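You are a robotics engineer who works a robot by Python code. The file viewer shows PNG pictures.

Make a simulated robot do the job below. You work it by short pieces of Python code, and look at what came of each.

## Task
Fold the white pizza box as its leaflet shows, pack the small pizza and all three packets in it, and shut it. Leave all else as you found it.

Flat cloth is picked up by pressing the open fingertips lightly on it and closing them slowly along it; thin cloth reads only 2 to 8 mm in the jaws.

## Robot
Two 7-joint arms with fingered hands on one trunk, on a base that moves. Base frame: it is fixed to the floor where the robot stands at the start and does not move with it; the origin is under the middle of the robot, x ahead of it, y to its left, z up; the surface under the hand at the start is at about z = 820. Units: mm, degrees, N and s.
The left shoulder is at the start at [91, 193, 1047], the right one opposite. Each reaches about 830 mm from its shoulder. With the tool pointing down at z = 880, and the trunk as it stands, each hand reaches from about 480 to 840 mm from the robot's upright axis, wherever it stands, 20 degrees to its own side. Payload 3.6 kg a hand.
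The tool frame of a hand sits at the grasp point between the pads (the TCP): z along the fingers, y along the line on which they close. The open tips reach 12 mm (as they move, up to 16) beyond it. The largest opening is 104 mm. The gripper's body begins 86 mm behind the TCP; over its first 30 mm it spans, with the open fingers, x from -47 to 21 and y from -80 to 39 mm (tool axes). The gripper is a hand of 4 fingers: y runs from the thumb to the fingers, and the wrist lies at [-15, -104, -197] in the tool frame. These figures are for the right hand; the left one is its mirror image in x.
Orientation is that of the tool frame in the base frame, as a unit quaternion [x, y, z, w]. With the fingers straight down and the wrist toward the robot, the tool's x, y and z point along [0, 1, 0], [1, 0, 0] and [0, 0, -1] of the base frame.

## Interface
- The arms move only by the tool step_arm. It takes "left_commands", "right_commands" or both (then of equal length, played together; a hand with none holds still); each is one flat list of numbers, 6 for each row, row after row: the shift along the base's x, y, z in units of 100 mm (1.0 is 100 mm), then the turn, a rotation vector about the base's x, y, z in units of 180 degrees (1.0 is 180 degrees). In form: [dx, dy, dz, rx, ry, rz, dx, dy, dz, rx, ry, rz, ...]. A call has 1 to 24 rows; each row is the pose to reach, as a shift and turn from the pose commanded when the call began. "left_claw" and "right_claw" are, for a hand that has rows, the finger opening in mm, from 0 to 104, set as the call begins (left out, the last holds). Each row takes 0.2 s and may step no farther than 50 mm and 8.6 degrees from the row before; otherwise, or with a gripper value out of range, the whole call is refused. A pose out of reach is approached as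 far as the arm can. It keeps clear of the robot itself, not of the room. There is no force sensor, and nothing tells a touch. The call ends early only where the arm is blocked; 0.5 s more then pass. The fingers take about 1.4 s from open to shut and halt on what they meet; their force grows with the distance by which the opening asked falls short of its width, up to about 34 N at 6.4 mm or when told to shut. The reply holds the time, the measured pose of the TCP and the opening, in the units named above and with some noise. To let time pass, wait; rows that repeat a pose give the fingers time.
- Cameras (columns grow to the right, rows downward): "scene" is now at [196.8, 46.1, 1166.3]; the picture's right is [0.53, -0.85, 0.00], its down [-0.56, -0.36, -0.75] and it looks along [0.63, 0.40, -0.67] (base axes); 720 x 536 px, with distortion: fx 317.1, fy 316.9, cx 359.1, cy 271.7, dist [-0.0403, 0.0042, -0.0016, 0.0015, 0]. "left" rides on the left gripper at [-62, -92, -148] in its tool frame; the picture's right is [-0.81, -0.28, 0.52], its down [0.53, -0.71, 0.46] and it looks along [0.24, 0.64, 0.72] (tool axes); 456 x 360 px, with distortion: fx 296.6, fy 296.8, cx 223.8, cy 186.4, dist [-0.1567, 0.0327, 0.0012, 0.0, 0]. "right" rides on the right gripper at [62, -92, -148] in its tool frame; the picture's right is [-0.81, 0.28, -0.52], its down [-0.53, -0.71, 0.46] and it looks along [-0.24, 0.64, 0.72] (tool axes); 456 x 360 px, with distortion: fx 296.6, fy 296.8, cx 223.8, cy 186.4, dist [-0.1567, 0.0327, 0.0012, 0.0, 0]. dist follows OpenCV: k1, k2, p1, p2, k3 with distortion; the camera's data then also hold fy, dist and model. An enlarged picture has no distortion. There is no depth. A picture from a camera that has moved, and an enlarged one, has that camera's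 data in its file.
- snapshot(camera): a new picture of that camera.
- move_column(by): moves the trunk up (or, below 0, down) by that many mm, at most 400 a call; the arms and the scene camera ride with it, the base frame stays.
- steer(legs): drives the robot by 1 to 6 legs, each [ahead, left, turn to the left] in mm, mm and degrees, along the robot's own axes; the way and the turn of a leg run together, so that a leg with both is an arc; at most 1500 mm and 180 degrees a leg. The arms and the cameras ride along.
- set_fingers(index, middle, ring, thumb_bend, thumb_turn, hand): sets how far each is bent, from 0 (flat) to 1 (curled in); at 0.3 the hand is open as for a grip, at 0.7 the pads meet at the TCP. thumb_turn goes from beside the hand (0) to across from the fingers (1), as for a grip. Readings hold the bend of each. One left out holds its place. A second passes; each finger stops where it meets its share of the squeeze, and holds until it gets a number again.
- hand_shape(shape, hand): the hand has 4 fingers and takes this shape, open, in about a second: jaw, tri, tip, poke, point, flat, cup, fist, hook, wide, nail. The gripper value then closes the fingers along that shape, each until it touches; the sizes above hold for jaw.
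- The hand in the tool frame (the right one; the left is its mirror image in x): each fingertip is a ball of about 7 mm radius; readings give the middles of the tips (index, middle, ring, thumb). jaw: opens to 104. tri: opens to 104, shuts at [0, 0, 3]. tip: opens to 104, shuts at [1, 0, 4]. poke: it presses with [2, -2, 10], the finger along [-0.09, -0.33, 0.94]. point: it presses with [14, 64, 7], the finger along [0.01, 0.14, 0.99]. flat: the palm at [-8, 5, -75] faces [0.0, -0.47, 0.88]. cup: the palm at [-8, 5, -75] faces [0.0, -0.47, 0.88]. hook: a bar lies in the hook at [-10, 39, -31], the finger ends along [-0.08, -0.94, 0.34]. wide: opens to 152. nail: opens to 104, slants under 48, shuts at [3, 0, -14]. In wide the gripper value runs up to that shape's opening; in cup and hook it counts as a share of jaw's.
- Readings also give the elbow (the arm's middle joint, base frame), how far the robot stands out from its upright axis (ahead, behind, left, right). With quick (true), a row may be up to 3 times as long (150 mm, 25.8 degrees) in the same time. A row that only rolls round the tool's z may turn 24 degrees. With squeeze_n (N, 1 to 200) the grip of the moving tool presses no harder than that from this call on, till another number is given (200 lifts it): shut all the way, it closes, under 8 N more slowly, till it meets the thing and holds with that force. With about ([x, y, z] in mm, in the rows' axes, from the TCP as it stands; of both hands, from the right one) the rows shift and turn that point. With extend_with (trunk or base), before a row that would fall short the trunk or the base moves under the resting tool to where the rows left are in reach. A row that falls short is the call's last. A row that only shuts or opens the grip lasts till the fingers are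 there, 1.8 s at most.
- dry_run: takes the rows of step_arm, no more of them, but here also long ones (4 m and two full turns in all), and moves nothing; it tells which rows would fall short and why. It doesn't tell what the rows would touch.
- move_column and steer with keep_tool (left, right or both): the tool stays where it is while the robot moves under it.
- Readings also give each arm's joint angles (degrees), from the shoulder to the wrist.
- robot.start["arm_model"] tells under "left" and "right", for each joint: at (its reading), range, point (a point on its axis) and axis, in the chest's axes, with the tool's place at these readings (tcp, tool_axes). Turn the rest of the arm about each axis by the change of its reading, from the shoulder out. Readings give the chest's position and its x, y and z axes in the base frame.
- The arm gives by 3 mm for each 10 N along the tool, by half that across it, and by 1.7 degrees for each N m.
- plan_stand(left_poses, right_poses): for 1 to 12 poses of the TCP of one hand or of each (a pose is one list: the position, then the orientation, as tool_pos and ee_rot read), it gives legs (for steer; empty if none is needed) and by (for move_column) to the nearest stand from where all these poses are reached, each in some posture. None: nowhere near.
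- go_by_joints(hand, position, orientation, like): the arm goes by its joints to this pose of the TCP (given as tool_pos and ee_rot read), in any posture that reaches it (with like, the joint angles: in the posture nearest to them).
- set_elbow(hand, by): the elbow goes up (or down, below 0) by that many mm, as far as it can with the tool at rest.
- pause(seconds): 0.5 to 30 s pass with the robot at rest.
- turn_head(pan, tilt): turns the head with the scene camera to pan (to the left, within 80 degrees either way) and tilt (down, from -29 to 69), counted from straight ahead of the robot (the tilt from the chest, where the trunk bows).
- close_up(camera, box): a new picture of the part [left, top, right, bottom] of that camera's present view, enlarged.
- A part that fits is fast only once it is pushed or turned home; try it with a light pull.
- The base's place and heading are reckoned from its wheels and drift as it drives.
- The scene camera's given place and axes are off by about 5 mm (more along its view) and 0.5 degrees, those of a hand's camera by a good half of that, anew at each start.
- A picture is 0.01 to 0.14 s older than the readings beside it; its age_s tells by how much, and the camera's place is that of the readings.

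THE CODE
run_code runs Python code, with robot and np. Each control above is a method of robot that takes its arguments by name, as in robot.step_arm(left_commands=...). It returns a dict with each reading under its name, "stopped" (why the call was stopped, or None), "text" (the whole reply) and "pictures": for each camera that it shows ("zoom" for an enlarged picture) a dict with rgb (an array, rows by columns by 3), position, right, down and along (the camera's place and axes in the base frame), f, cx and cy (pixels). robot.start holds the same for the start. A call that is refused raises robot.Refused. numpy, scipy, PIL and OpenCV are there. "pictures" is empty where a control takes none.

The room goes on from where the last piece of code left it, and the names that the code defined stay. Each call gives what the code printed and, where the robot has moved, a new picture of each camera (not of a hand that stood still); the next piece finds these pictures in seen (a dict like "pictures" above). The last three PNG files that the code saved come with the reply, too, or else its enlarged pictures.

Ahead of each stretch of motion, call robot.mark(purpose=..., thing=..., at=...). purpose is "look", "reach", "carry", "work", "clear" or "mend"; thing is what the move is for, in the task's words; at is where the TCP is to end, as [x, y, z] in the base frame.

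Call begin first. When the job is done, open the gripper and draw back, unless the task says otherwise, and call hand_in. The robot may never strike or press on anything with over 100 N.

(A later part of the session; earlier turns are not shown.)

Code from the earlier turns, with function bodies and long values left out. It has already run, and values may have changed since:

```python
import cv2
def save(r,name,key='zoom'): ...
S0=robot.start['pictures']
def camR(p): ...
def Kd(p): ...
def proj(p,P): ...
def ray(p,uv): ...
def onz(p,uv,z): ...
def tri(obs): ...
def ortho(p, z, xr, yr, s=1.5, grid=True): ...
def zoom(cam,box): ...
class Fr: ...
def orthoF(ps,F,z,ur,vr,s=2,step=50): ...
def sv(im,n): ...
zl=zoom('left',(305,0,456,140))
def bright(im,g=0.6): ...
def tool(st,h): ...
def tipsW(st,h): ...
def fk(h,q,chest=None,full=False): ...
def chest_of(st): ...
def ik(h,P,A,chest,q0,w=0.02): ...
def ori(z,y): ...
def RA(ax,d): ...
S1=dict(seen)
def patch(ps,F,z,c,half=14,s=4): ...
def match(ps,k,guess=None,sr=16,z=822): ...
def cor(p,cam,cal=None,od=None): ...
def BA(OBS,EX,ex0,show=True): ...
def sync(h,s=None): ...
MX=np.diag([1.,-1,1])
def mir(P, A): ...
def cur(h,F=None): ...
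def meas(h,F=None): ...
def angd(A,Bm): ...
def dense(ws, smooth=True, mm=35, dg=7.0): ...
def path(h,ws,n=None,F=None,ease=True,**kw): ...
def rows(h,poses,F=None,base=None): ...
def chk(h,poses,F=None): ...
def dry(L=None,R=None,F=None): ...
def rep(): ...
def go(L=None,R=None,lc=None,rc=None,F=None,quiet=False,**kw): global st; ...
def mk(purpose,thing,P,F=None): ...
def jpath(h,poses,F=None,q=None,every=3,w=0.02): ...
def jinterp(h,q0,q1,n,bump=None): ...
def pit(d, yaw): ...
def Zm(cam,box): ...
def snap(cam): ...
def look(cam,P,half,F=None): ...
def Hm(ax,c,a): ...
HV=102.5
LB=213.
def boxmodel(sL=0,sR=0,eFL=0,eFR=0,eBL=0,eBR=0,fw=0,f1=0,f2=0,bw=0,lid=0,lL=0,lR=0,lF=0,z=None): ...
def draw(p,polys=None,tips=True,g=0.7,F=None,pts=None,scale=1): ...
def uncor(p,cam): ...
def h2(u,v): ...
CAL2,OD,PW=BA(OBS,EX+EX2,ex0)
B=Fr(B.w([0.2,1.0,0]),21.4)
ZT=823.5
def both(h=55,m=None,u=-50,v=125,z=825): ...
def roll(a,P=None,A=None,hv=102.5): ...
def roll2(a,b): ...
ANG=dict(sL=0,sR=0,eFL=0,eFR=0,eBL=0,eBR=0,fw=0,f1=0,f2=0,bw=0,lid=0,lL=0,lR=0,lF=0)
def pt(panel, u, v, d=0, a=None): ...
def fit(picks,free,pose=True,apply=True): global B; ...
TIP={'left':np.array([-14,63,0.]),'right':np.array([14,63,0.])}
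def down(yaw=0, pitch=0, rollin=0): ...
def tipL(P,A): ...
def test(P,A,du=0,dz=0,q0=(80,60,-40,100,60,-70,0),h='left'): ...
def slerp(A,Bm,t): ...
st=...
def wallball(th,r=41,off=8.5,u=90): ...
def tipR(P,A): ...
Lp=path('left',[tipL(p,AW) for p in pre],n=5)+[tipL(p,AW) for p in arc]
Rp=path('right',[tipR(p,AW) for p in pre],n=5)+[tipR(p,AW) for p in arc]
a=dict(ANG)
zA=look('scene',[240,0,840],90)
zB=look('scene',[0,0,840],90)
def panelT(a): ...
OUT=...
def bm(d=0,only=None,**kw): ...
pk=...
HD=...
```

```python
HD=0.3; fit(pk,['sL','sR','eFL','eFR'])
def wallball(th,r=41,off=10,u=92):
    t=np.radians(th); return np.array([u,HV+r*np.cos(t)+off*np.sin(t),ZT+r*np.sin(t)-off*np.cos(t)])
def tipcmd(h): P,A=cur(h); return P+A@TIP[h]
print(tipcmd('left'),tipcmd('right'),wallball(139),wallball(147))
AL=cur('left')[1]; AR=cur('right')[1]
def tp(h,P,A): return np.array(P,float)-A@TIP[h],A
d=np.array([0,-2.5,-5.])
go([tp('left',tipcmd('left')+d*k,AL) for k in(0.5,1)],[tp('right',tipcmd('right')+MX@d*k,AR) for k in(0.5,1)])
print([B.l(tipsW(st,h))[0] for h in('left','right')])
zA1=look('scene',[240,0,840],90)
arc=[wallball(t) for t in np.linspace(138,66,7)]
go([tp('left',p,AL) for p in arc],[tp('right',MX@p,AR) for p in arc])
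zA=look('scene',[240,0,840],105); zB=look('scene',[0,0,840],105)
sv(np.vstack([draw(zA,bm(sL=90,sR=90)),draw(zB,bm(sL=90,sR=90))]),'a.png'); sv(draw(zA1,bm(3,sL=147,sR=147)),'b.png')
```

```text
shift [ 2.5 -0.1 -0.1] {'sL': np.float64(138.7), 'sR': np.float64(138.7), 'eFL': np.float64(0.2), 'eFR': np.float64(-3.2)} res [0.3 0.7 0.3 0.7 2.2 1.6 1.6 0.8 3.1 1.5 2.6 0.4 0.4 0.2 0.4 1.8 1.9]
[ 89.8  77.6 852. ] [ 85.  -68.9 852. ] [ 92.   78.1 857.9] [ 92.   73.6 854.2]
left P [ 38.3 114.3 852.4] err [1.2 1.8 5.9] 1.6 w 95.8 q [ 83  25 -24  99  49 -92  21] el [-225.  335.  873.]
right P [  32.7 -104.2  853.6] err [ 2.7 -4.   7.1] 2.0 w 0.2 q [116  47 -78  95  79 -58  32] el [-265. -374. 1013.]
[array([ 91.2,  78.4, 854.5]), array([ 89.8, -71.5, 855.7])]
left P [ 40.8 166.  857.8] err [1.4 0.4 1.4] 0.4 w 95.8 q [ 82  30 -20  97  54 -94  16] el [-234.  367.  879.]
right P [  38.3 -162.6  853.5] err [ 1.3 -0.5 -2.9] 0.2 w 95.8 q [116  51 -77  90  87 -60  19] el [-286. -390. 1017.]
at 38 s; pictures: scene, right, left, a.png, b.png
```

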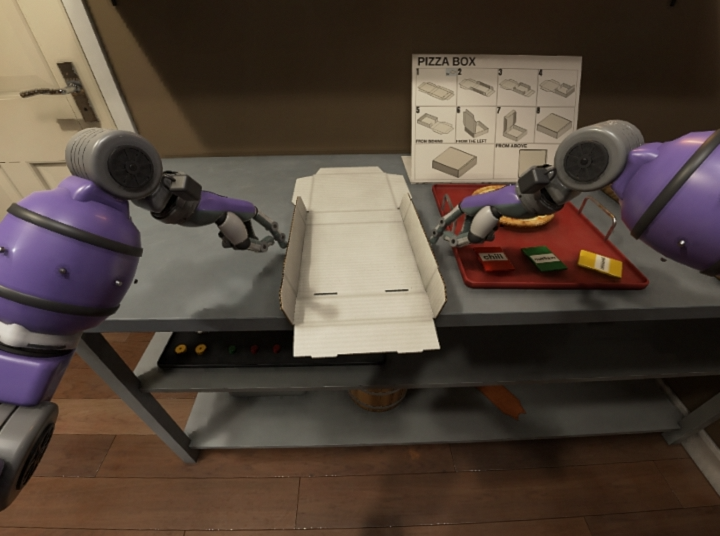

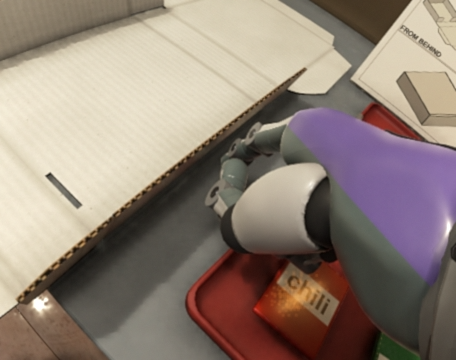

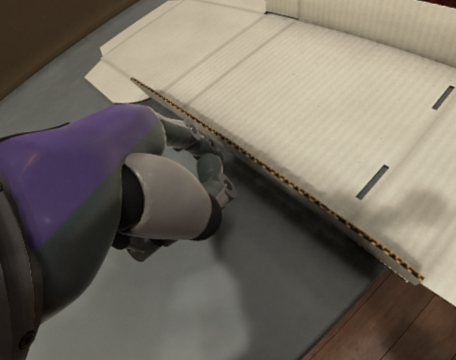

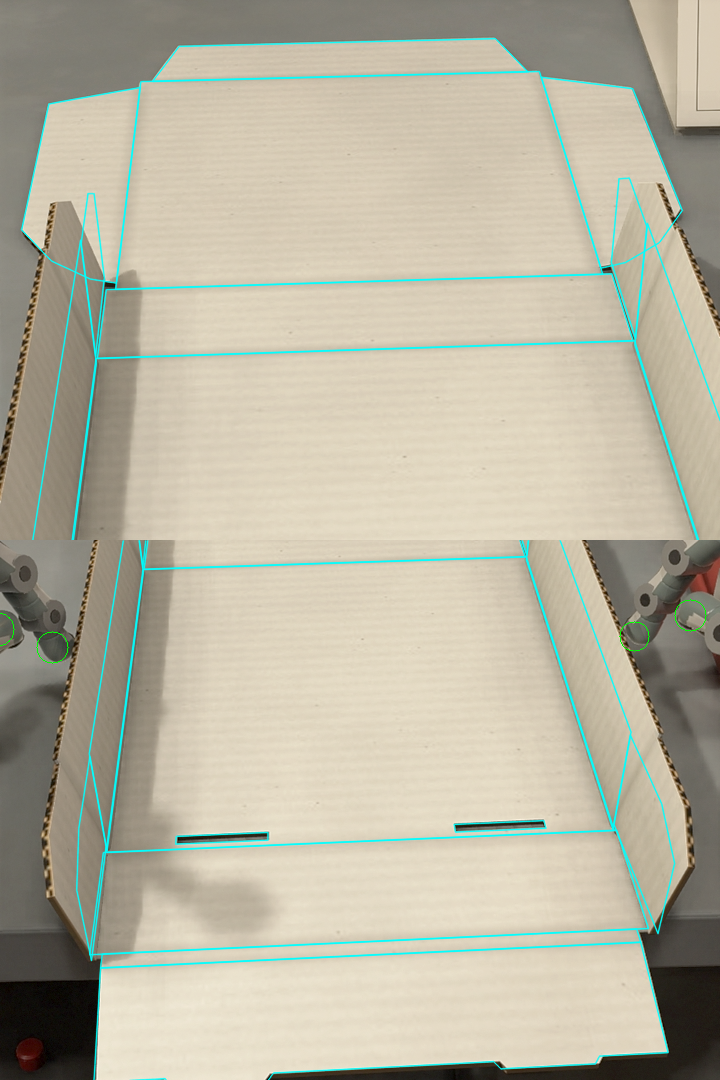

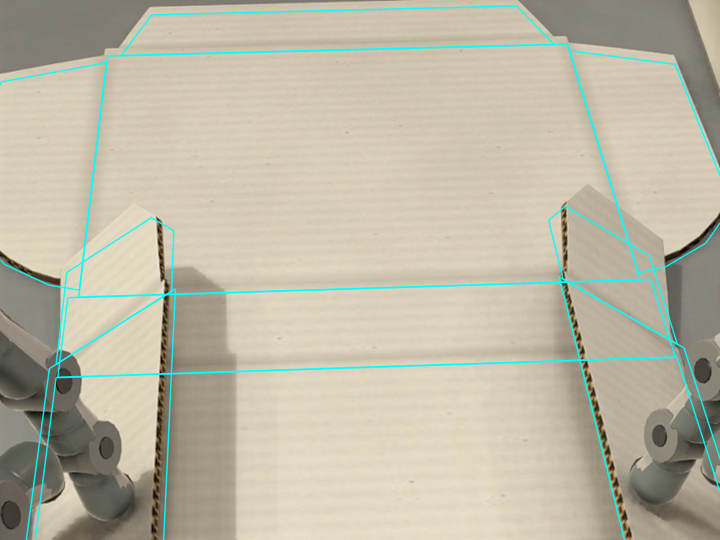

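```python
ANG.update(sL=75,sR=75)
fit([(zA,(179,47),('lF',512,81)),(zA,(495,39),('lF',512,-81)),(zA,(49,104),('lL',445.5,141)),(zA,(632,88),('lR',445.5,-141)),
     (zA,(52,204),('eBL',250,152,1.5)),(zA,(661,185),('eBR',250,-152,1.5)),(zA,(71,201),('eBL',270,142,0)),(zA,(641,183),('eBR',270,-142,0)),
     (zB,(46,293),('eFL',-38,152,1.5)),(zB,(688,266),('eFR',-38,-152,1.5)),(zB,(58,226),('sL',1,153.5,1.5)),(zB,(660,195),('sR',1,-153.5,1.5)),(zB,(668,512),('f2',-108.5,-96.5)),(zB,(268,293),('floor',7.5,38))],['sL','sR','eFL','eFR'])
print([B.l(tipsW(st,h))[0] for h in('left','right')],wallball(ANG['sL']))
pl=look('left',[20,120,860],70); pr=look('right',[20,-120,860],70)
sv(np.hstack([draw(pl,bm(),scale=2),draw(pr,bm(),scale=2)]),'c.png')
```

```text
shift [-1.4 -0.4  0.1] {'sL': np.float64(76.5), 'sR': np.float64(78.2), 'eFL': np.float64(2.5), 'eFR': np.float64(0.7)} res [0.2 0.1 0.6 0.8 1.6 1.4 1.  0.9 0.8 0.5 2.6 1.1 1.4 0.6]
[array([ 94.8, 129.8, 858.4]), array([  94.1, -128.4,  853.1])] [ 92.  121.8 861. ]
at 38 s; pictures: c.png
```

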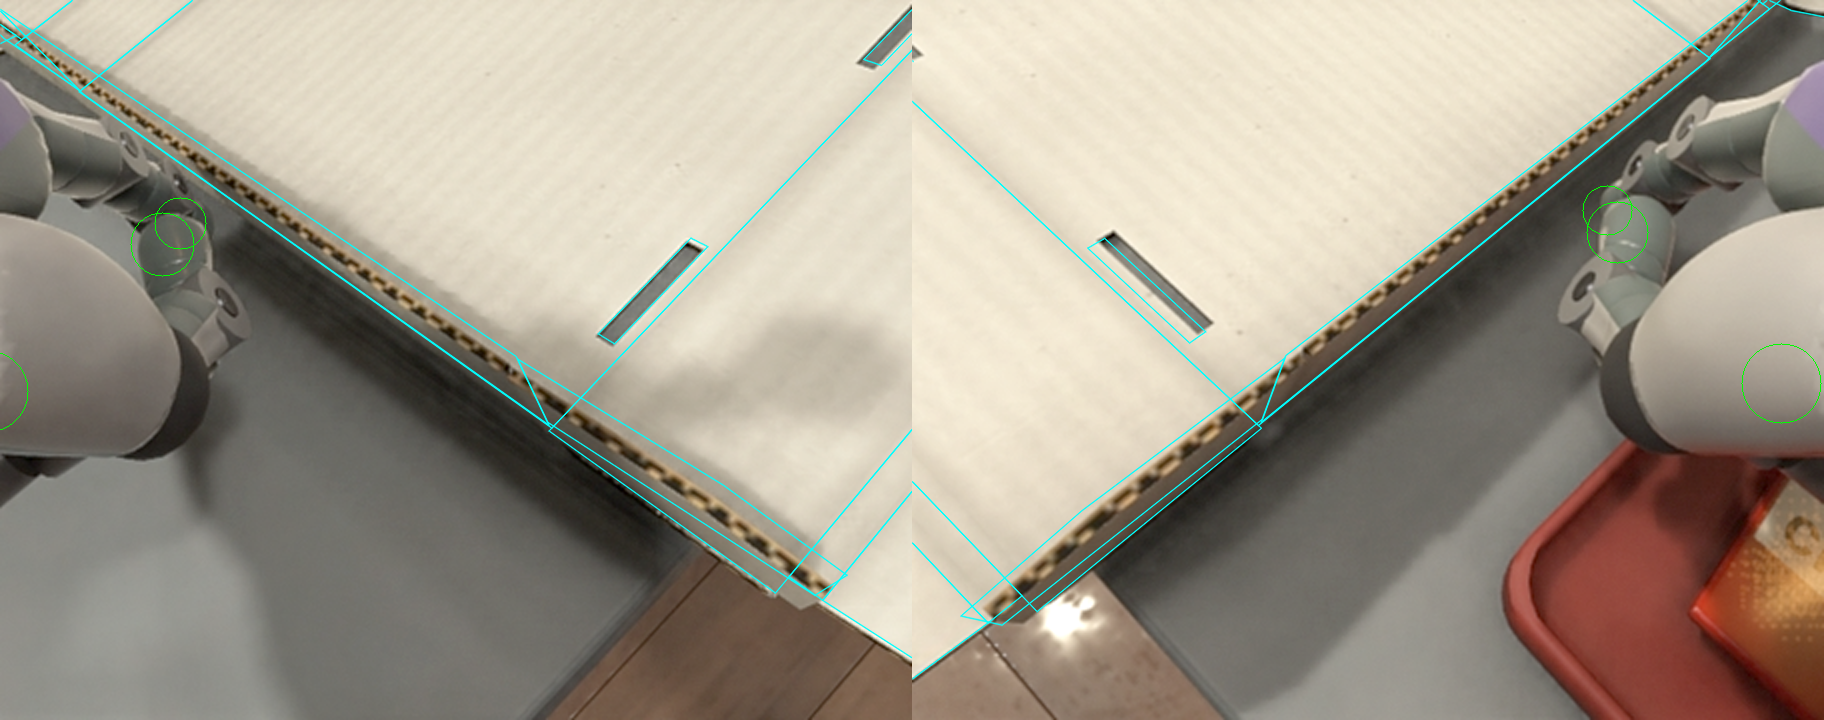

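```python
def earball(name,phi,r=40,h=35,off=10,lean=9):
    s=1 if name[-1]=='L' else -1; a=dict(ANG); a[name]=phi
    a['s'+name[-1]]=ANG['s'+name[-1]]+lean*np.cos(np.radians(phi))*np.clip(phi/55,0,1)
    return pt(name,1-r if name[1]=='F' else 210.5+r,s*(HV+h),off,a=a)
for n in('eFL','eBL'): print(np.array([earball(n,p) for p in(-10,30,60,90,120,148)]))
ch=chest_of(st)
AE=down(20,-14,10)
for du in(0,50,70):
    print(du)
    for P in[earball('eFL',0),earball('eFL',90),earball('eBL',-10),earball('eBL',40),earball('eBL',90),(105,30,830)]:
        print('  ',np.round(P),test(*tipL(P,AE),du,0,q0=st['left_joint angles']))
print(B.l([st['robot x, y, heading'][0],st['robot x, y, heading'][1],0]))
```

```text
[[-36.7 126.7 853.4]
 [-38.5  96.7 859.6]
 [-27.4  78.6 862.4]
 [ -8.7  71.8 866.6]
 [ 12.6  75.8 868.7]
 [ 29.8  87.7 866.5]]
[[248.2 126.7 853.4]
 [250.   96.7 859.6]
 [238.9  78.6 862.4]
 [220.2  71.8 866.6]
 [198.9  75.8 868.7]
 [181.7  87.7 866.5]]
0
   [-39. 120. 855.] [  76.   34.  -20.  126.   58. -112.   36.] 0 0 el [-260.  386.  865.]
   [ -9.  72. 867.] [  83.   26.  -27.  118.   52. -113.   37.] 0 0 el [-224.  340.  875.]
   [248. 127. 853.] [122.   6. -26.  12.  43. -73. -17.] 4 1 el [-148.  233. 1058.]
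   [247.  90. 861.] [123.   3. -28.  12.  43. -73. -13.] 4 1 el [-149.  214. 1061.]
   [220.  72. 867.] [113.   8. -31.  38.  45. -84.  -1.] 0 0 el [-150.  240. 1008.]
   [105  30 830] [ 91.  16. -33.  86.  43. -97.  23.] 0 0 el [-192.  284.  898.]
50
   [-39. 120. 855.] [  72.   37.  -18.  137.   62. -114.   43.] 0 0 el [-227.  400.  859.]
   [ -9.  72. 867.] [  81.   30.  -28.  129.   57. -114.   46.] 0 0 el [-185.  361.  874.]
   [248. 127. 853.] [105.  17. -29.  54.  47. -89.   1.] 0 0 el [-114.  292.  968.]
   [247.  90. 861.] [107.  14. -31.  53.  46. -89.   4.] 0 0 el [-110.  272.  973.]
   [220.  72. 867.] [103.  15. -31.  65.  46. -94.  11.] 0 0 el [-116.  279.  954.]
   [105  30 830] [  86.   18.  -32.  100.   44. -103.   30.] 0 0 el [-159.  300.  876.]
70
   [-39. 120. 855.] [  71.   39.  -18.  141.   64. -114.   47.] 0 0 el [-213.  409.  861.]
   [ -9.  72. 867.] [  81.   32.  -29.  133.   59. -114.   50.] 0 0 el [-169.  370.  877.]
   [248. 127. 853.] [101.  20. -29.  63.  48. -92.   5.] 0 0 el [-103.  306.  950.]
   [247.  90. 861.] [103.  16. -30.  63.  46. -92.   8.] 0 0 el [-97. 285. 955.]
   [220.  72. 867.] [100.  17. -30.  73.  46. -96.  14.] 0 0 el [-103.  289.  940.]
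   [105  30 830] [  84.   19.  -32.  106.   44. -105.   32.] 0 0 el [-145.  305.  868.]
[-562.6   43.7    0. ]
at 38 s; pictures: none, as the robot has not moved
```

```python
mk('reach','white pizza box: ears',cur('left')[0]+[70,0,80])
st=robot.move_column(by=80); 
st=robot.steer(legs=[[70,0,0]]); print(st['text'])
sync('left'); sync('right'); rep()
zA=look('scene',[300,0,840],125); zB=look('scene',[-10,0,840],125)
sv(np.vstack([draw(zA,bm()),draw(zB,bm())]),'a.png')
```

```text
t: 41.1
left_tool_pos: [381.9, 498.6, 937.0]
left_ee_rot: [0.693, 0.71, -0.102, 0.071]
left_grip_width: 95.8
left_shape: point
left_bend: [0.29, 1.0, 1.0, 0.98, 0.88]
left_fingertips: [[-13.7, 62.5, -0.3], [10.1, -6.8, -57.0], [23.9, -8.9, -61.8], [-17.1, 30.8, -27.0]]
left_joint angles: [80.7, 29.1, -21.0, 93.8, 54.2, -93.1, 14.8]
left_elbow: [49.8, 563.7, 962.9]
right_tool_pos: [512.6, 197.7, 933.0]
right_ee_rot: [0.396, 0.91, 0.027, -0.122]
right_grip_width: 95.8
right_shape: point
right_bend: [0.29, 1.0, 1.0, 0.98, 0.87]
right_fingertips: [[13.9, 62.6, 0.7], [-9.7, -6.4, -56.8], [-25.1, -9.1, -63.6], [18.0, 30.8, -26.9]]
right_joint angles: [92.5, 40.3, -42.5, 85.9, 70.9, -77.9, 13.7]
right_elbow: [296.4, -104.2, 1020.2]
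trunk travel left (down, up): [-356.0, 181.0]
robot x, y, heading: [-127.1, 139.8, 20.1]
stands out: [681.0, 271.0, 408.0, 458.0]
chest position: [-65.5, 163.7, 1133.3]
chest axes: [[0.8004, 0.2981, -0.52], [-0.349, 0.9371, 0.0], [0.4873, 0.1815, 0.8542]]
head pan, tilt: [0.1, 40.1]
left P [113.4 161.5 937. ] err [0. 0. 0.] 0.0 w 95.8 q [ 81  29 -21  94  54 -93  15] el [-164.  356.  963.]
right P [ 110.6 -166.5  933. ] err [0. 0. 0.] 0.0 w 95.8 q [ 92  40 -42  86  71 -78  14] el [-210. -355. 1020.]
at 41 s; pictures: scene, right, left, a.png
```

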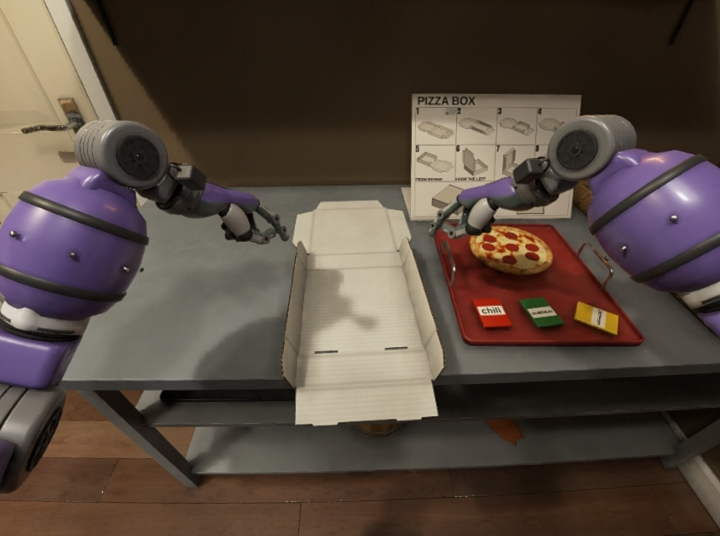

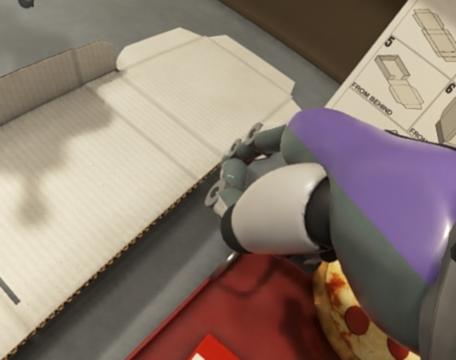

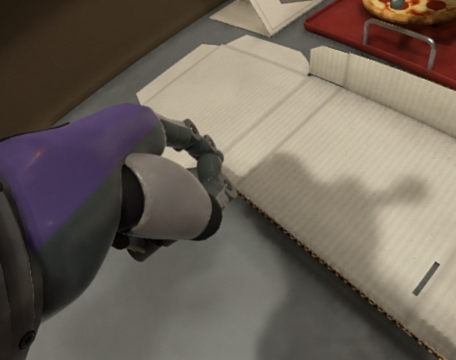

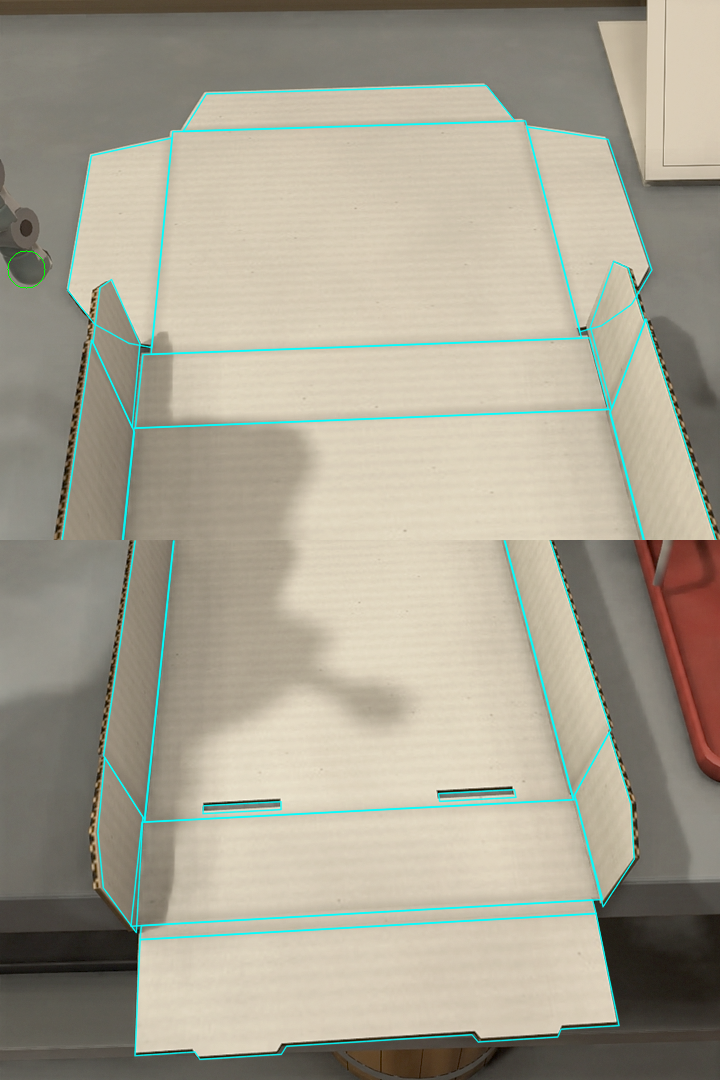

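```python
AE=down(20,-12,10); AH=down(20,-12,18)
def TL(P,A=None): return tipL(P,AE if A is None else A)
def TR(P,A=None):  # P is the true box-frame point for the right hand
    return mir(*tipL(MX@np.array(P,float),AE if A is None else A))
Rp=path('right',[TR((130,-45,900),AH),TR((120,-28,850),AH),TR((120,-28,ZT+3),AH)],n=12)
Lp=path('left',[TL((246,137,895)),TL((250,133,853))],n=12)
arc=[TL(earball('eBL',p)) for p in np.linspace(0,148,12)]
dry(Lp+arc,Rp+[Rp[-1]]*12)
mk('reach','white pizza box: floor and back left ear',Lp[-1][0])
go(Lp,Rp)
print([B.l(tipsW(st,h))[0] for h in('left','right')],tipcmd('right'))
sv(np.hstack([draw(look('scene',[230,100,850],70),bm()),draw(look('scene',[100,-40,850],70),bm())]),'a.png')
```

```text
every row is in reach
left fingertips at the last pose, as now bent (base frame): [[474.0, 459.0, 866.0], [411.0, 490.0, 928.0], [408.0, 504.0, 931.0], [446.0, 460.0, 898.0]]
right fingertips at the last pose, as now bent (base frame): [[465.0, 329.0, 828.0], [449.0, 254.0, 882.0], [459.0, 242.0, 883.0], [448.0, 304.0, 858.0]]
left P [195.9 171.2 858.8] err [-1.   2.2 -1.2] 0.3 w 95.8 q [ 90  20 -29  60  47 -81   0] el [-130.  304.  993.]
right P [ 67.1 -64.6 831.3] err [0.3 0.  2.9] 0.4 w 0.0 q [ 80  34 -48  94  61 -70  23] el [-222. -328.  960.]
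[array([248.9, 135.9, 852.2]), array([121.5, -29.1, 830.2])] [120.  -28.  826.5]
at 44 s; pictures: scene, right, left, a.png
```

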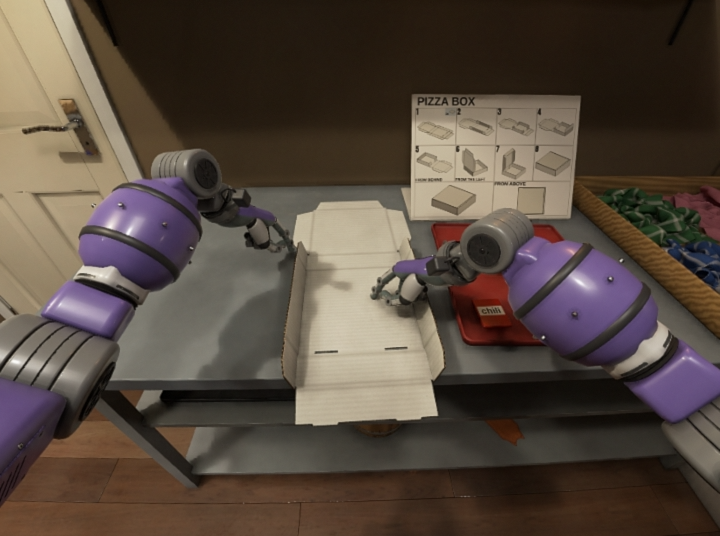

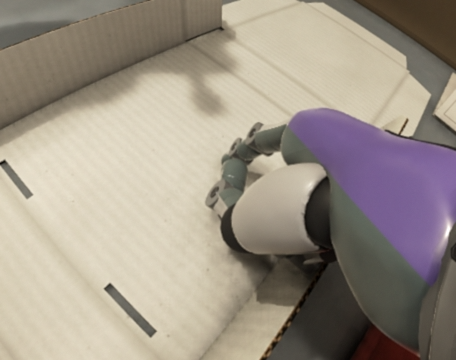

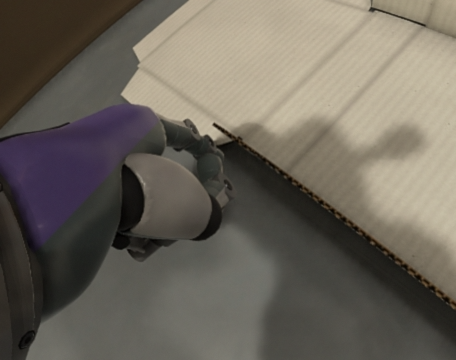

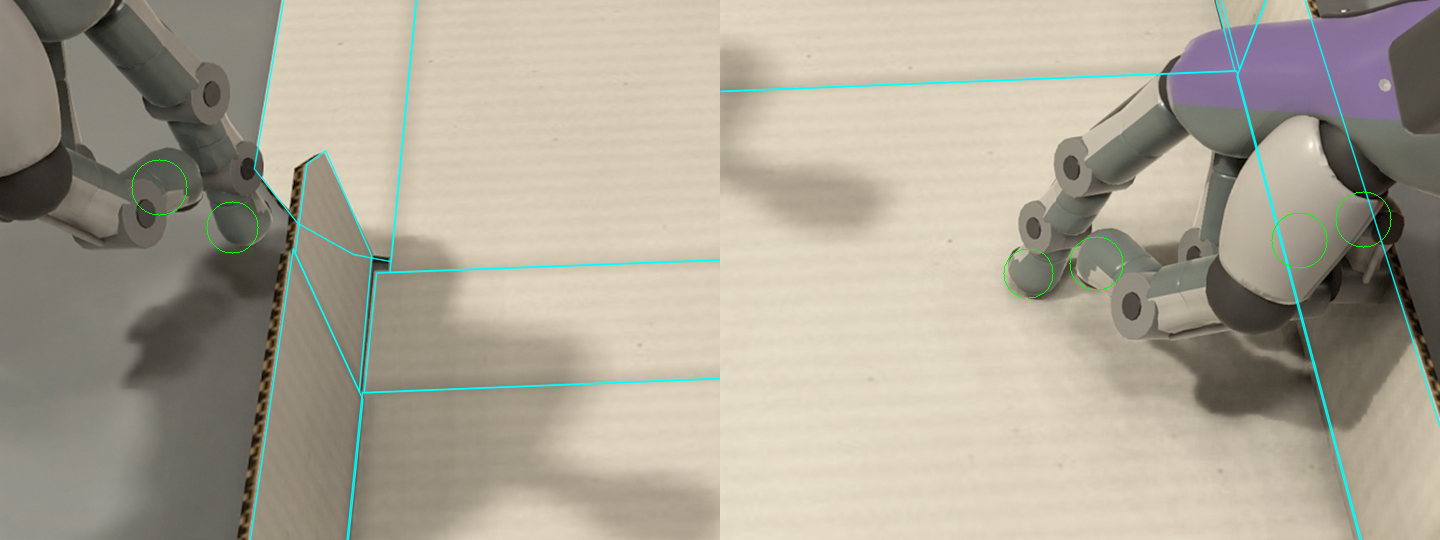

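```python
mk('work','white pizza box: back left ear',arc[-1][0])
go(arc,None)
print([B.l(tipsW(st,h))[0] for h in('left','right')],tipcmd('left'))
sv(draw(look('scene',[200,90,850],70),bm(eBL=140,sL=70)),'a.png')
sv(draw(look('right',[200,90,850],60),bm(eBL=140,sL=70),scale=2),'b.png')
```

```text
left P [127.5 122.7 875.1] err [-1.1 -0.9  1.7] 0.3 w 0.0 q [ 81  22 -29  85  45 -90  15] el [-155.  319.  952.]
right P [ 67.4 -64.7 831.7] err [ 0.5 -0.1  3.3] 0.8 w 0.0 q [ 80  34 -48  94  61 -70  23] el [-220. -324.  960.]
[array([180.3,  87.4, 868.9]), array([120.1, -28.2, 830.6])] [181.7  87.7 866.5]
at 47 s; pictures: scene, right, left, a.png, b.png
```

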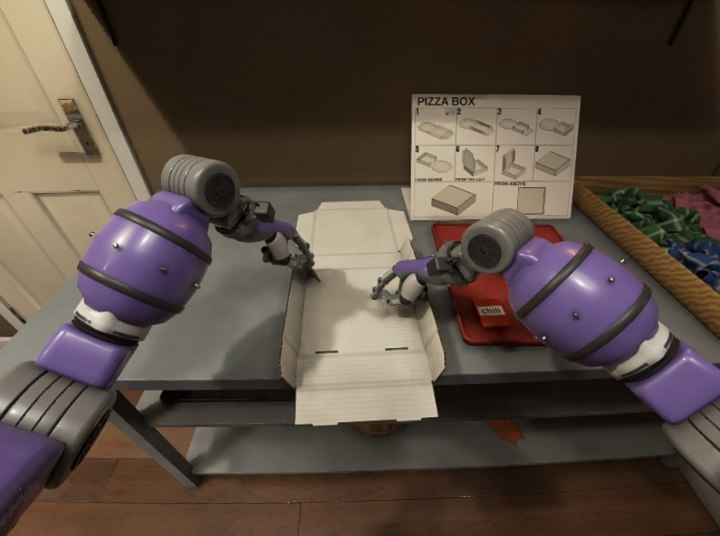

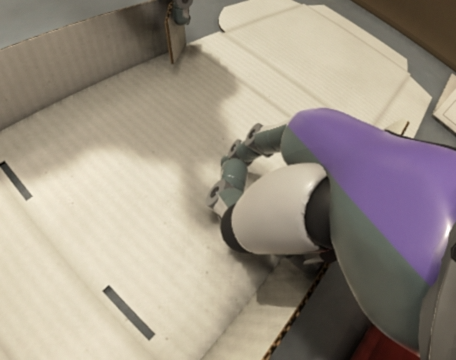

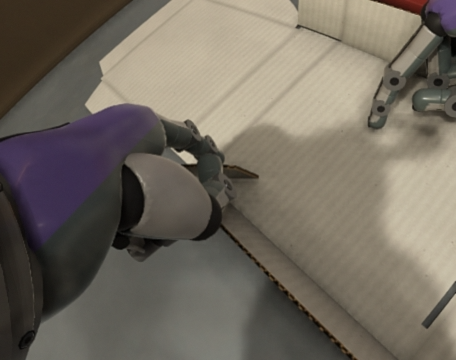

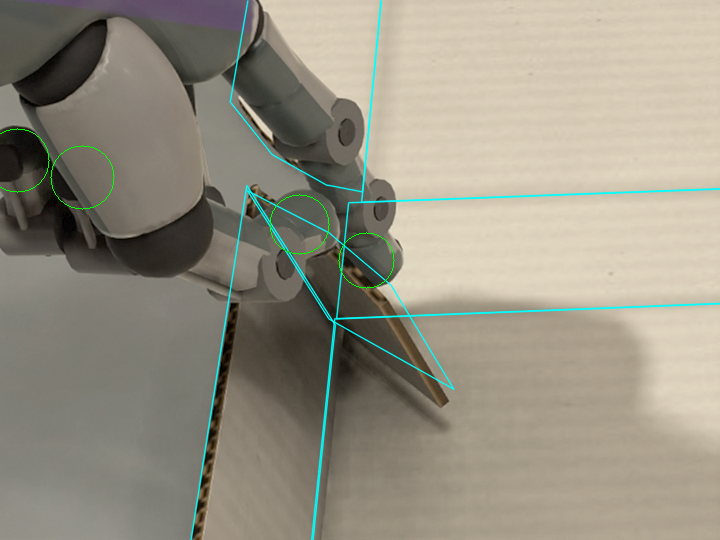

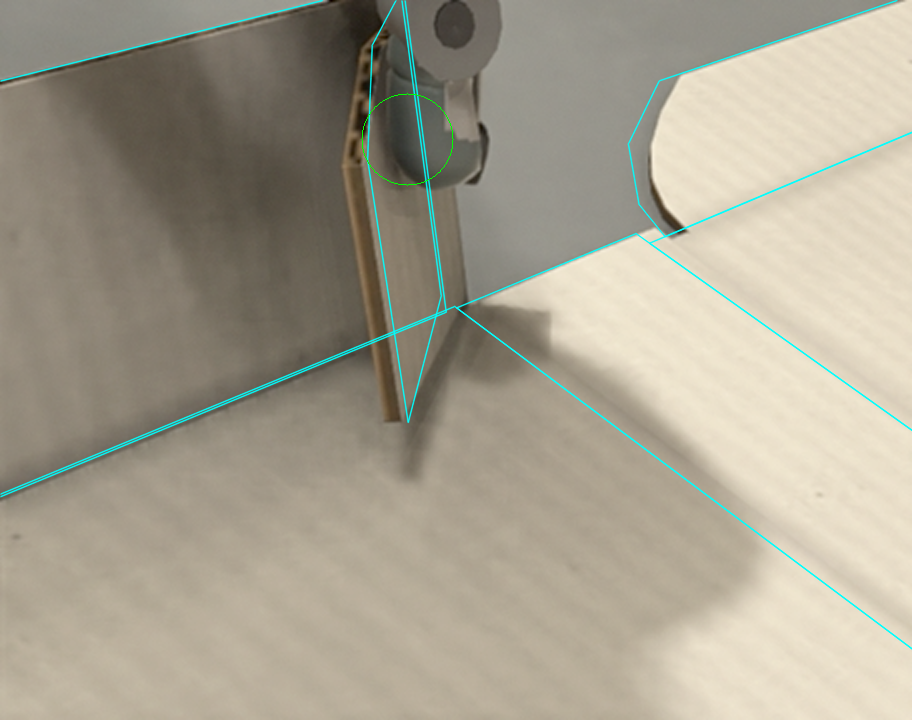

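```python
go([TL(earball('eBL',p)) for p in(153,158)],None)
sv(draw(look('scene',[200,90,850],70),bm(eBL=145,sL=70)),'b.png')
p0=tipcmd('left')
Lp=path('left',[TL(p0+[6,-8,14]),TL(p0+[0,-2,40]),TL((60,125,912)),TL((-34,137,890)),TL((-38,133,853))],n=16)
mk('reach','white pizza box: front left ear',Lp[-1][0])
go(Lp,None)
sv(np.hstack([draw(look('scene',[220,90,850],70),bm(eBL=80)),draw(look('scene',[-20,100,850],70),bm())]),'a.png')
```

```text
left P [125.3 130.1 872.7] err [1.4 0.8 1.1] 0.3 w 95.9 q [ 80  23 -28  86  45 -90  15] el [-158.  320.  952.]
right P [ 67.6 -64.9 831.3] err [ 0.7 -0.3  2.9] 0.7 w 95.8 q [ 80  34 -48  94  61 -70  23] el [-220. -324.  960.]
left P [-92.5 170.7 860.3] err [-1.3  1.7  0.3] 0.3 w 0.0 q [ 50  49 -20 139  54 -92  39] el [-295.  451.  935.]
right P [ 67.4 -64.5 831.4] err [0.5 0.1 3. ] 0.7 w 0.0 q [ 80  34 -48  94  61 -70  23] el [-220. -324.  960.]
at 51 s; pictures: scene, right, left, b.png, a.png
```

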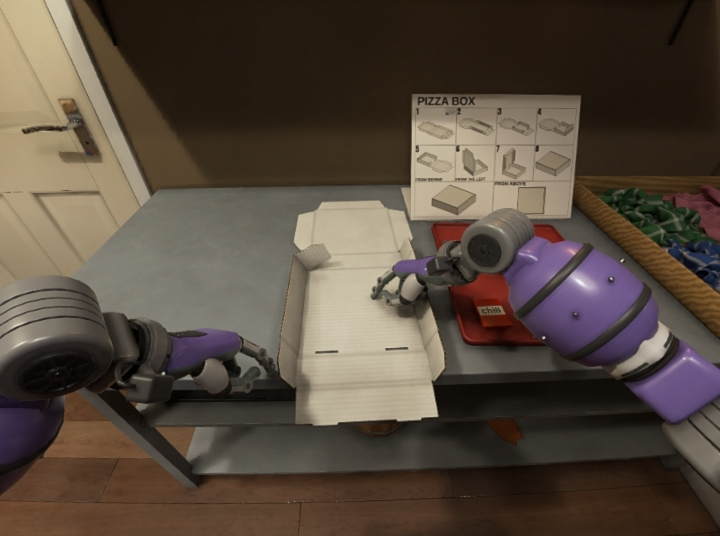

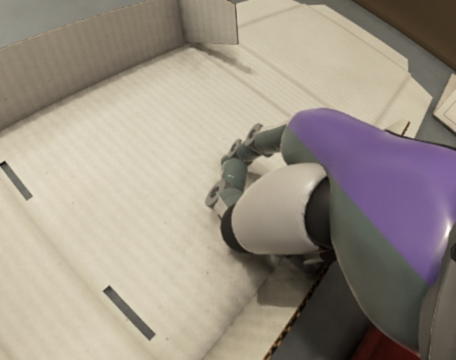

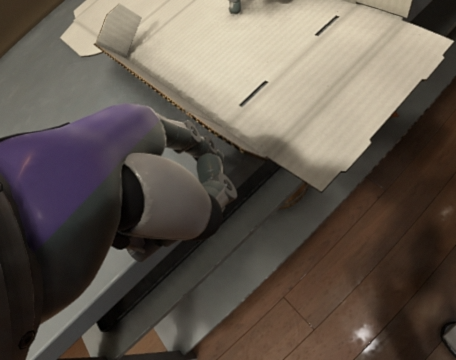

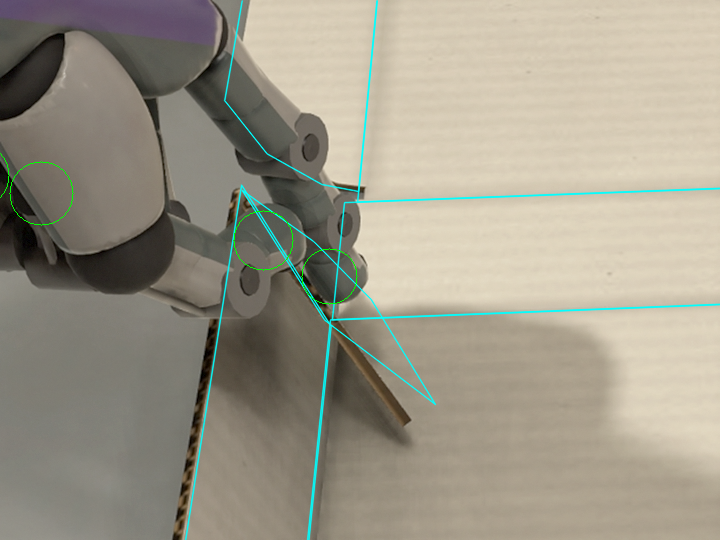

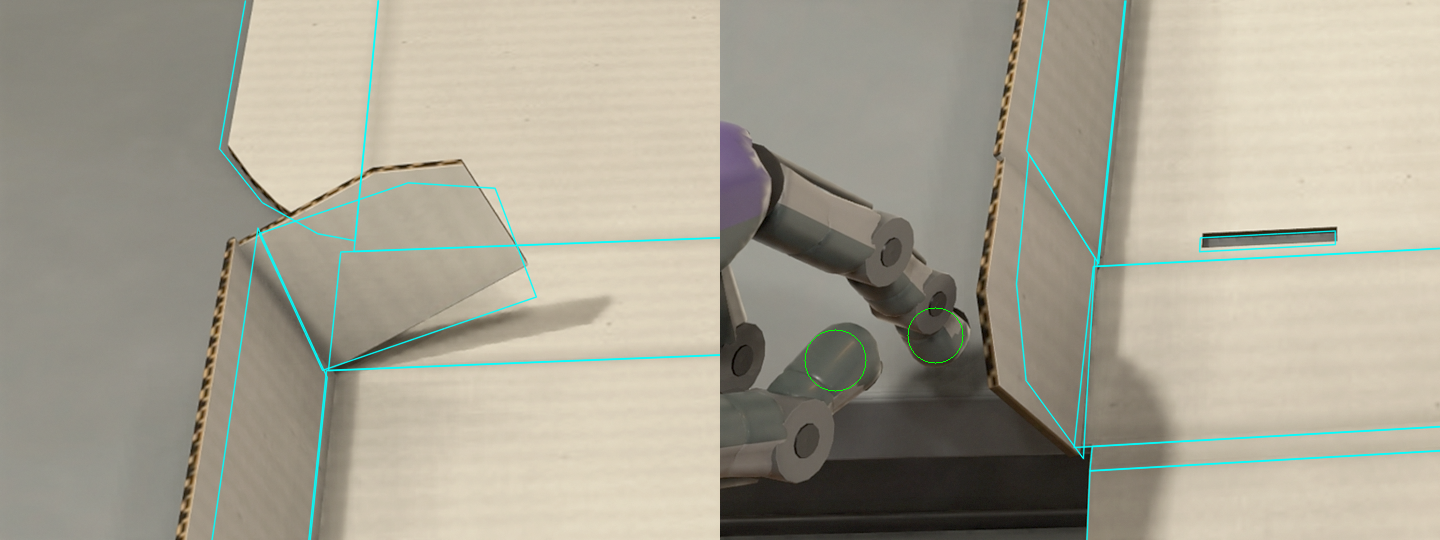

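```python
z1=look('scene',[220,90,850],70); z2=look('scene',[-20,100,850],70); z3=look('scene',[-20,-100,850],70); z4=look('scene',[420,0,830],130)
sv(np.vstack([np.hstack([draw(z1,tips=False),draw(z2,tips=False)]),np.hstack([draw(z3,tips=False),draw(z4,tips=False)])]),'a.png')
```

```text
at 51 s; pictures: a.png
```

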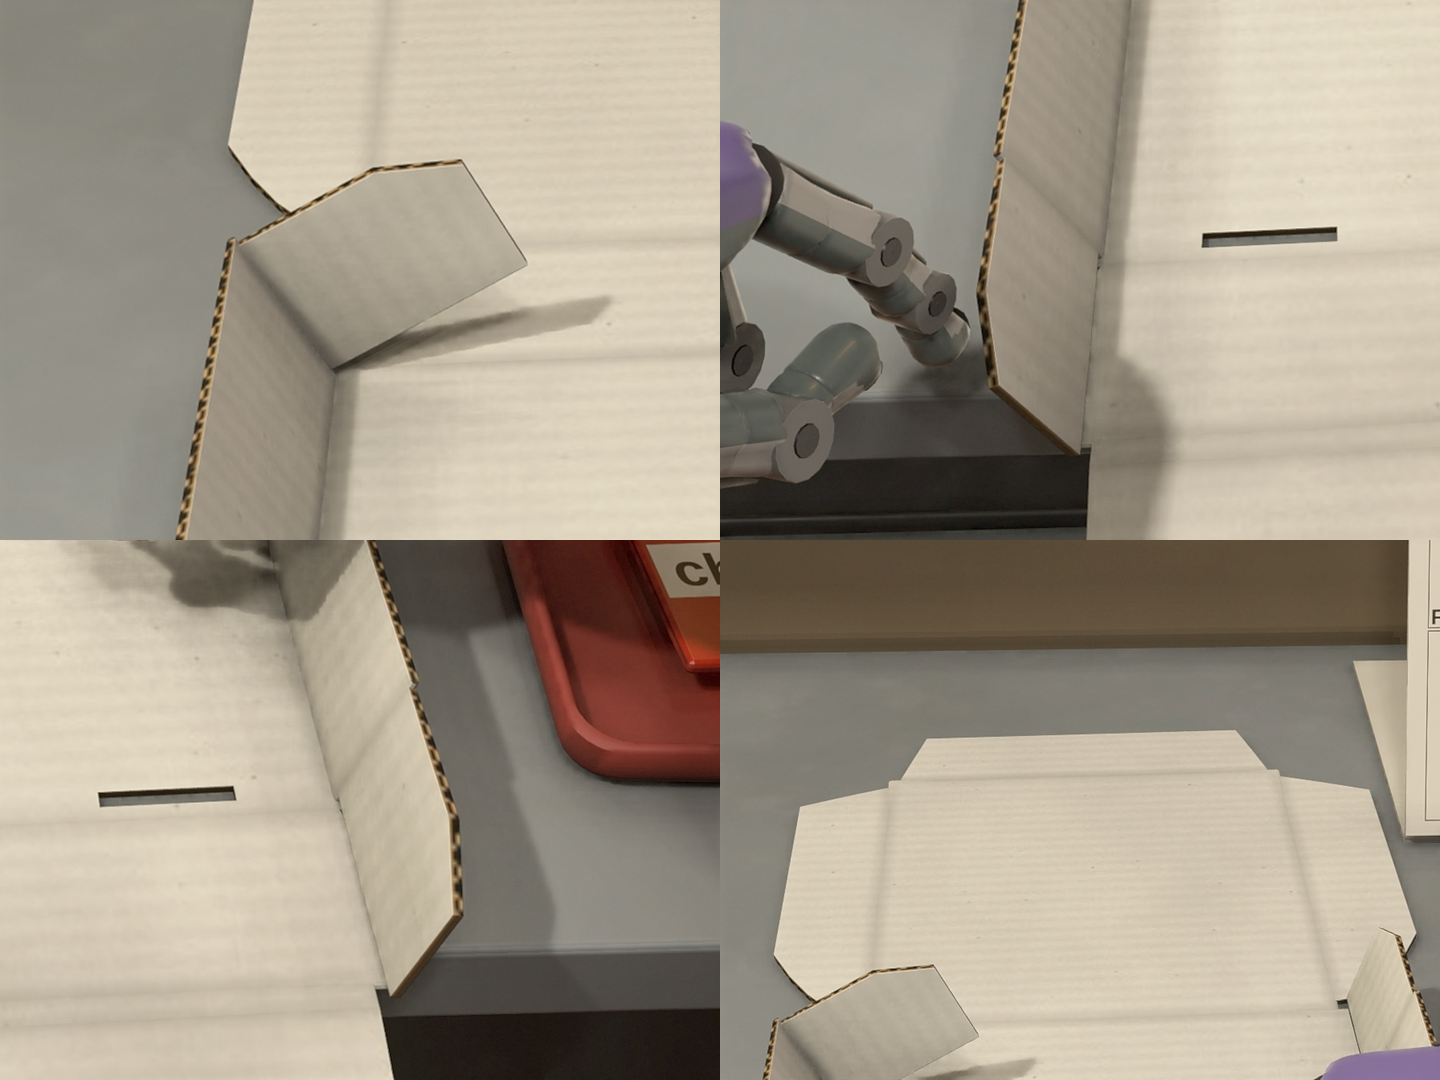

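```python
ANG.update(eBL=72,sL=70)
fit([(z4,(207,199),('lF',512,81)),(z4,(515,190),('lF',512,-81)),(z4,(80,267),('lL',445.5,141)),(z4,(648,250),('lR',445.5,-141)),(z4,(678,396),('eBR',250,-152,1.5)),
     (z1,(232,240),('sL',210.5,153.5,1.5)),(z1,(460,163),('eBL',270,142,0)),(z1,(525,264),('eBL',270,105.3,0)),
     (z2,(279,156),('sL',1,153.5,1.5)),(z2,(262,291),('eFL',-38,152,1.5)),(z2,(482,234),('floor',7.5,75)),(z2,(617,227),('floor',7.5,38)),
     (z3,(415,144),('sR',1,-153.5,1.5)),(z3,(455,274),('eFR',-38,-152,1.5)),(z3,(99,253),('floor',7.5,-38)),(z3,(233,247),('floor',7.5,-75))],['sL','sR','eBL','eFL','eFR'])
arc=[TL(earball('eFL',p,lean=8)) for p in np.linspace(5,160,13)]
print(np.array([earball('eFL',p,lean=8) for p in(5,60,90,130,160)]))
dry(arc,None)
```

```text
shift [ 0.5 -0.5 -0.3] {'sL': np.float64(67.6), 'sR': np.float64(76.7), 'eBL': np.float64(77.7), 'eFL': np.float64(2.0), 'eFR': np.float64(0.3)} res [0.5 0.4 0.6 0.6 1.2 1.2 1.1 0.4 1.  0.6 0.3 0.4 0.6 0.4 0.4 0.7]
[[-39.7 121.2 853.5]
 [-27.4  85.3 865.8]
 [ -8.7  78.8 870.8]
 [ 19.3  86.  871.3]
 [ 35.3 100.2 864.9]]
every row is in reach
left fingertips at the last pose, as now bent (base frame): [[336.0, 411.0, 865.0], [273.0, 442.0, 927.0], [271.0, 456.0, 930.0], [308.0, 411.0, 897.0]]
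at 51 s; pictures: scene
```

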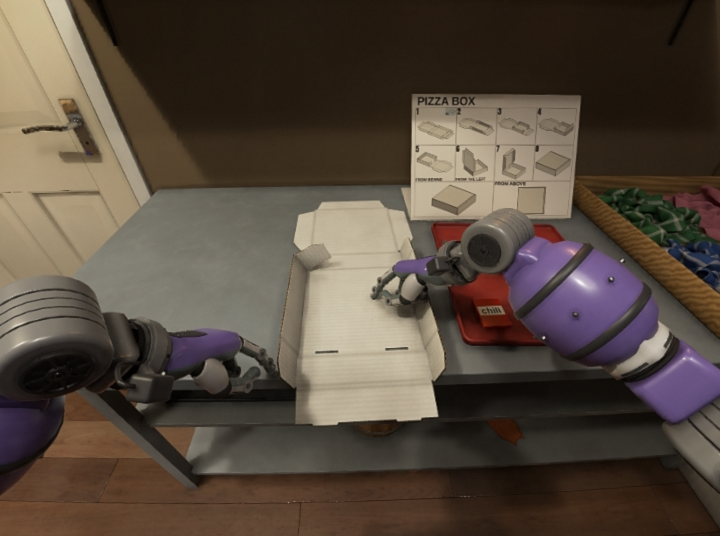

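```python
def earball2(name,phi,w,r=40,h=35,off=10):
    s=1 if name[-1]=='L' else -1; a=dict(ANG); a[name]=phi; a['s'+name[-1]]=w
    return pt(name,1-r if name[1]=='F' else 210.5+r,s*(HV+h),off,a=a)
PH=np.linspace(5,155,13); WW=np.interp(PH,[0,50,90,155],[70,84,82,76])
arc=[TL(earball2('eFL',p,w)) for p,w in zip(PH,WW)]
mk('work','white pizza box: front left ear',arc[-1][0])
go(arc,None)
sv(np.hstack([draw(look('scene',[20,90,850],70),bm(eFL=150,sL=76)),cv2.resize(draw(look('left',[20,90,850],60),bm(eFL=150,sL=76),scale=2),(684,540))]),'b.png')
```

```text
left P [-19.  121.5 871.7] err [ 1.  -0.5  1.4] 0.2 w 0.0 q [ 67  36 -31 123  50 -96  36] el [-220.  387.  923.]
right P [ 67.5 -63.8 831.6] err [ 0.8 -0.   3.2] 0.8 w 0.0 q [ 80  34 -48  94  61 -70  23] el [-219. -324.  960.]
at 55 s; pictures: scene, left, b.png
```

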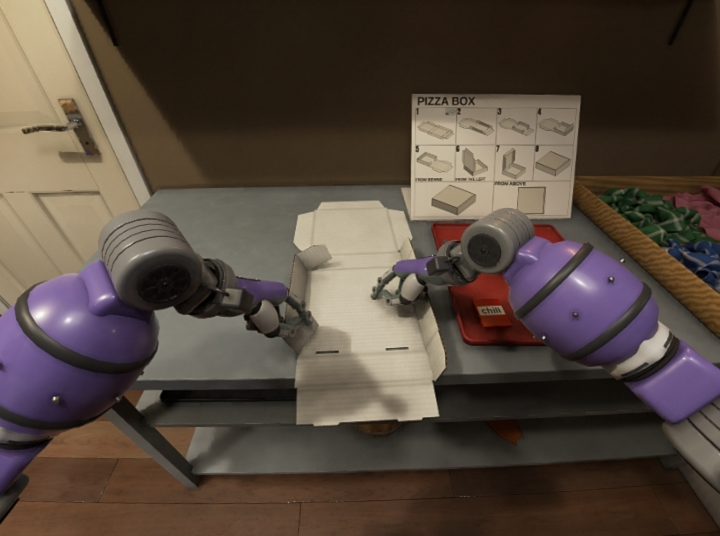

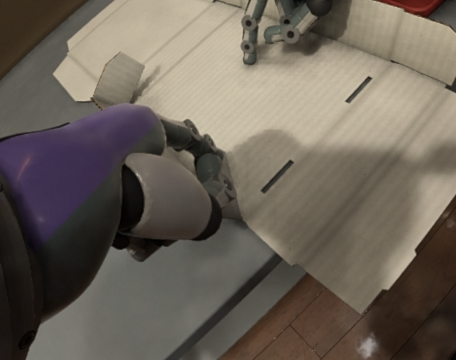

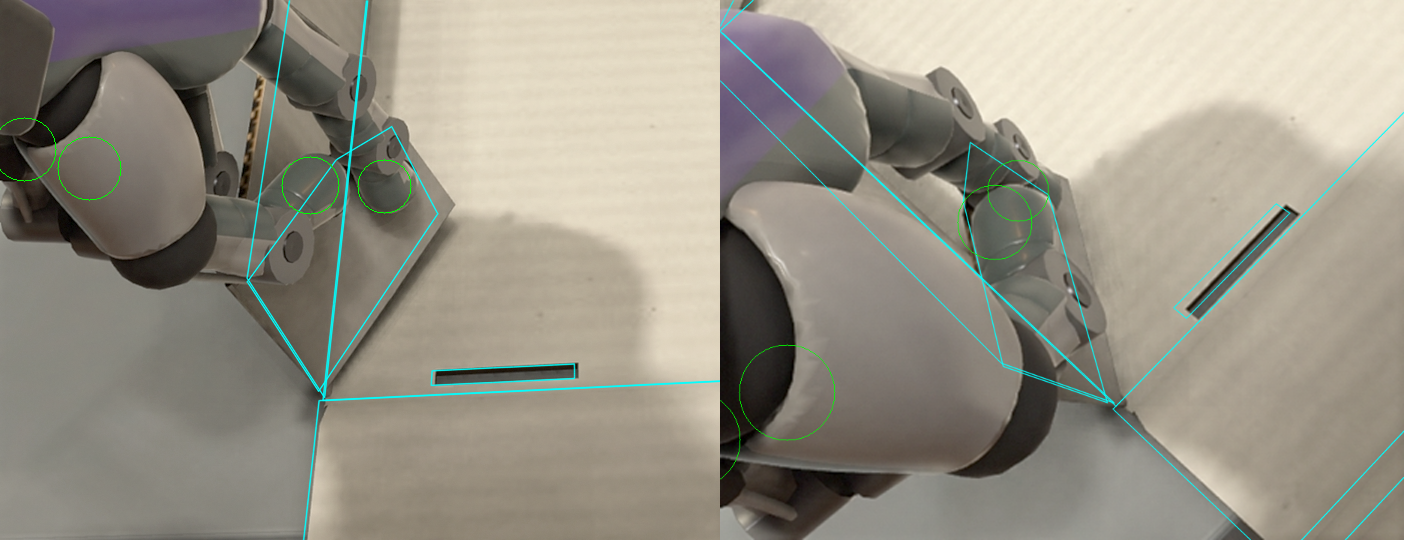

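```python
zl0=cor(zl,'left',od=OD); s1=cor(S1['scene'],'scene'); s0=cor(S0['scene'],'scene',od=OD)
sv(cv2.resize(bright(S1['scene']['rgb'][180:250,425:485]),None,fx=10,fy=10,interpolation=cv2.INTER_CUBIC),'a.png')
for uv in((79,286),(201,334)): print('foot',B.l(onz(zl0,uv,835)))
for uv in((74,250),(190,291)):
    for z in(870,880,890):
        X=onz(zl0,uv,z)[0]; print(z,B.l(X),(proj(s1,X)[0]-[425,180])*10+5)
```

```text
foot [[ 234.4 -185.3  835. ]]
foot [[ 132.8 -178.4  835. ]]
870 [ 230.7 -189.7  870. ] [227.5 167.4]
880 [ 222.  -182.8  880. ] [214.4 142.6]
890 [ 213.2 -175.9  890. ] [200.7 116.8]
870 [ 138.1 -182.7  870. ] [326.5 401.2]
880 [ 132.3 -176.   880. ] [310.6 370.6]
890 [ 126.5 -169.3  890. ] [294.1 338.7]
at 55 s; pictures: a.png
```

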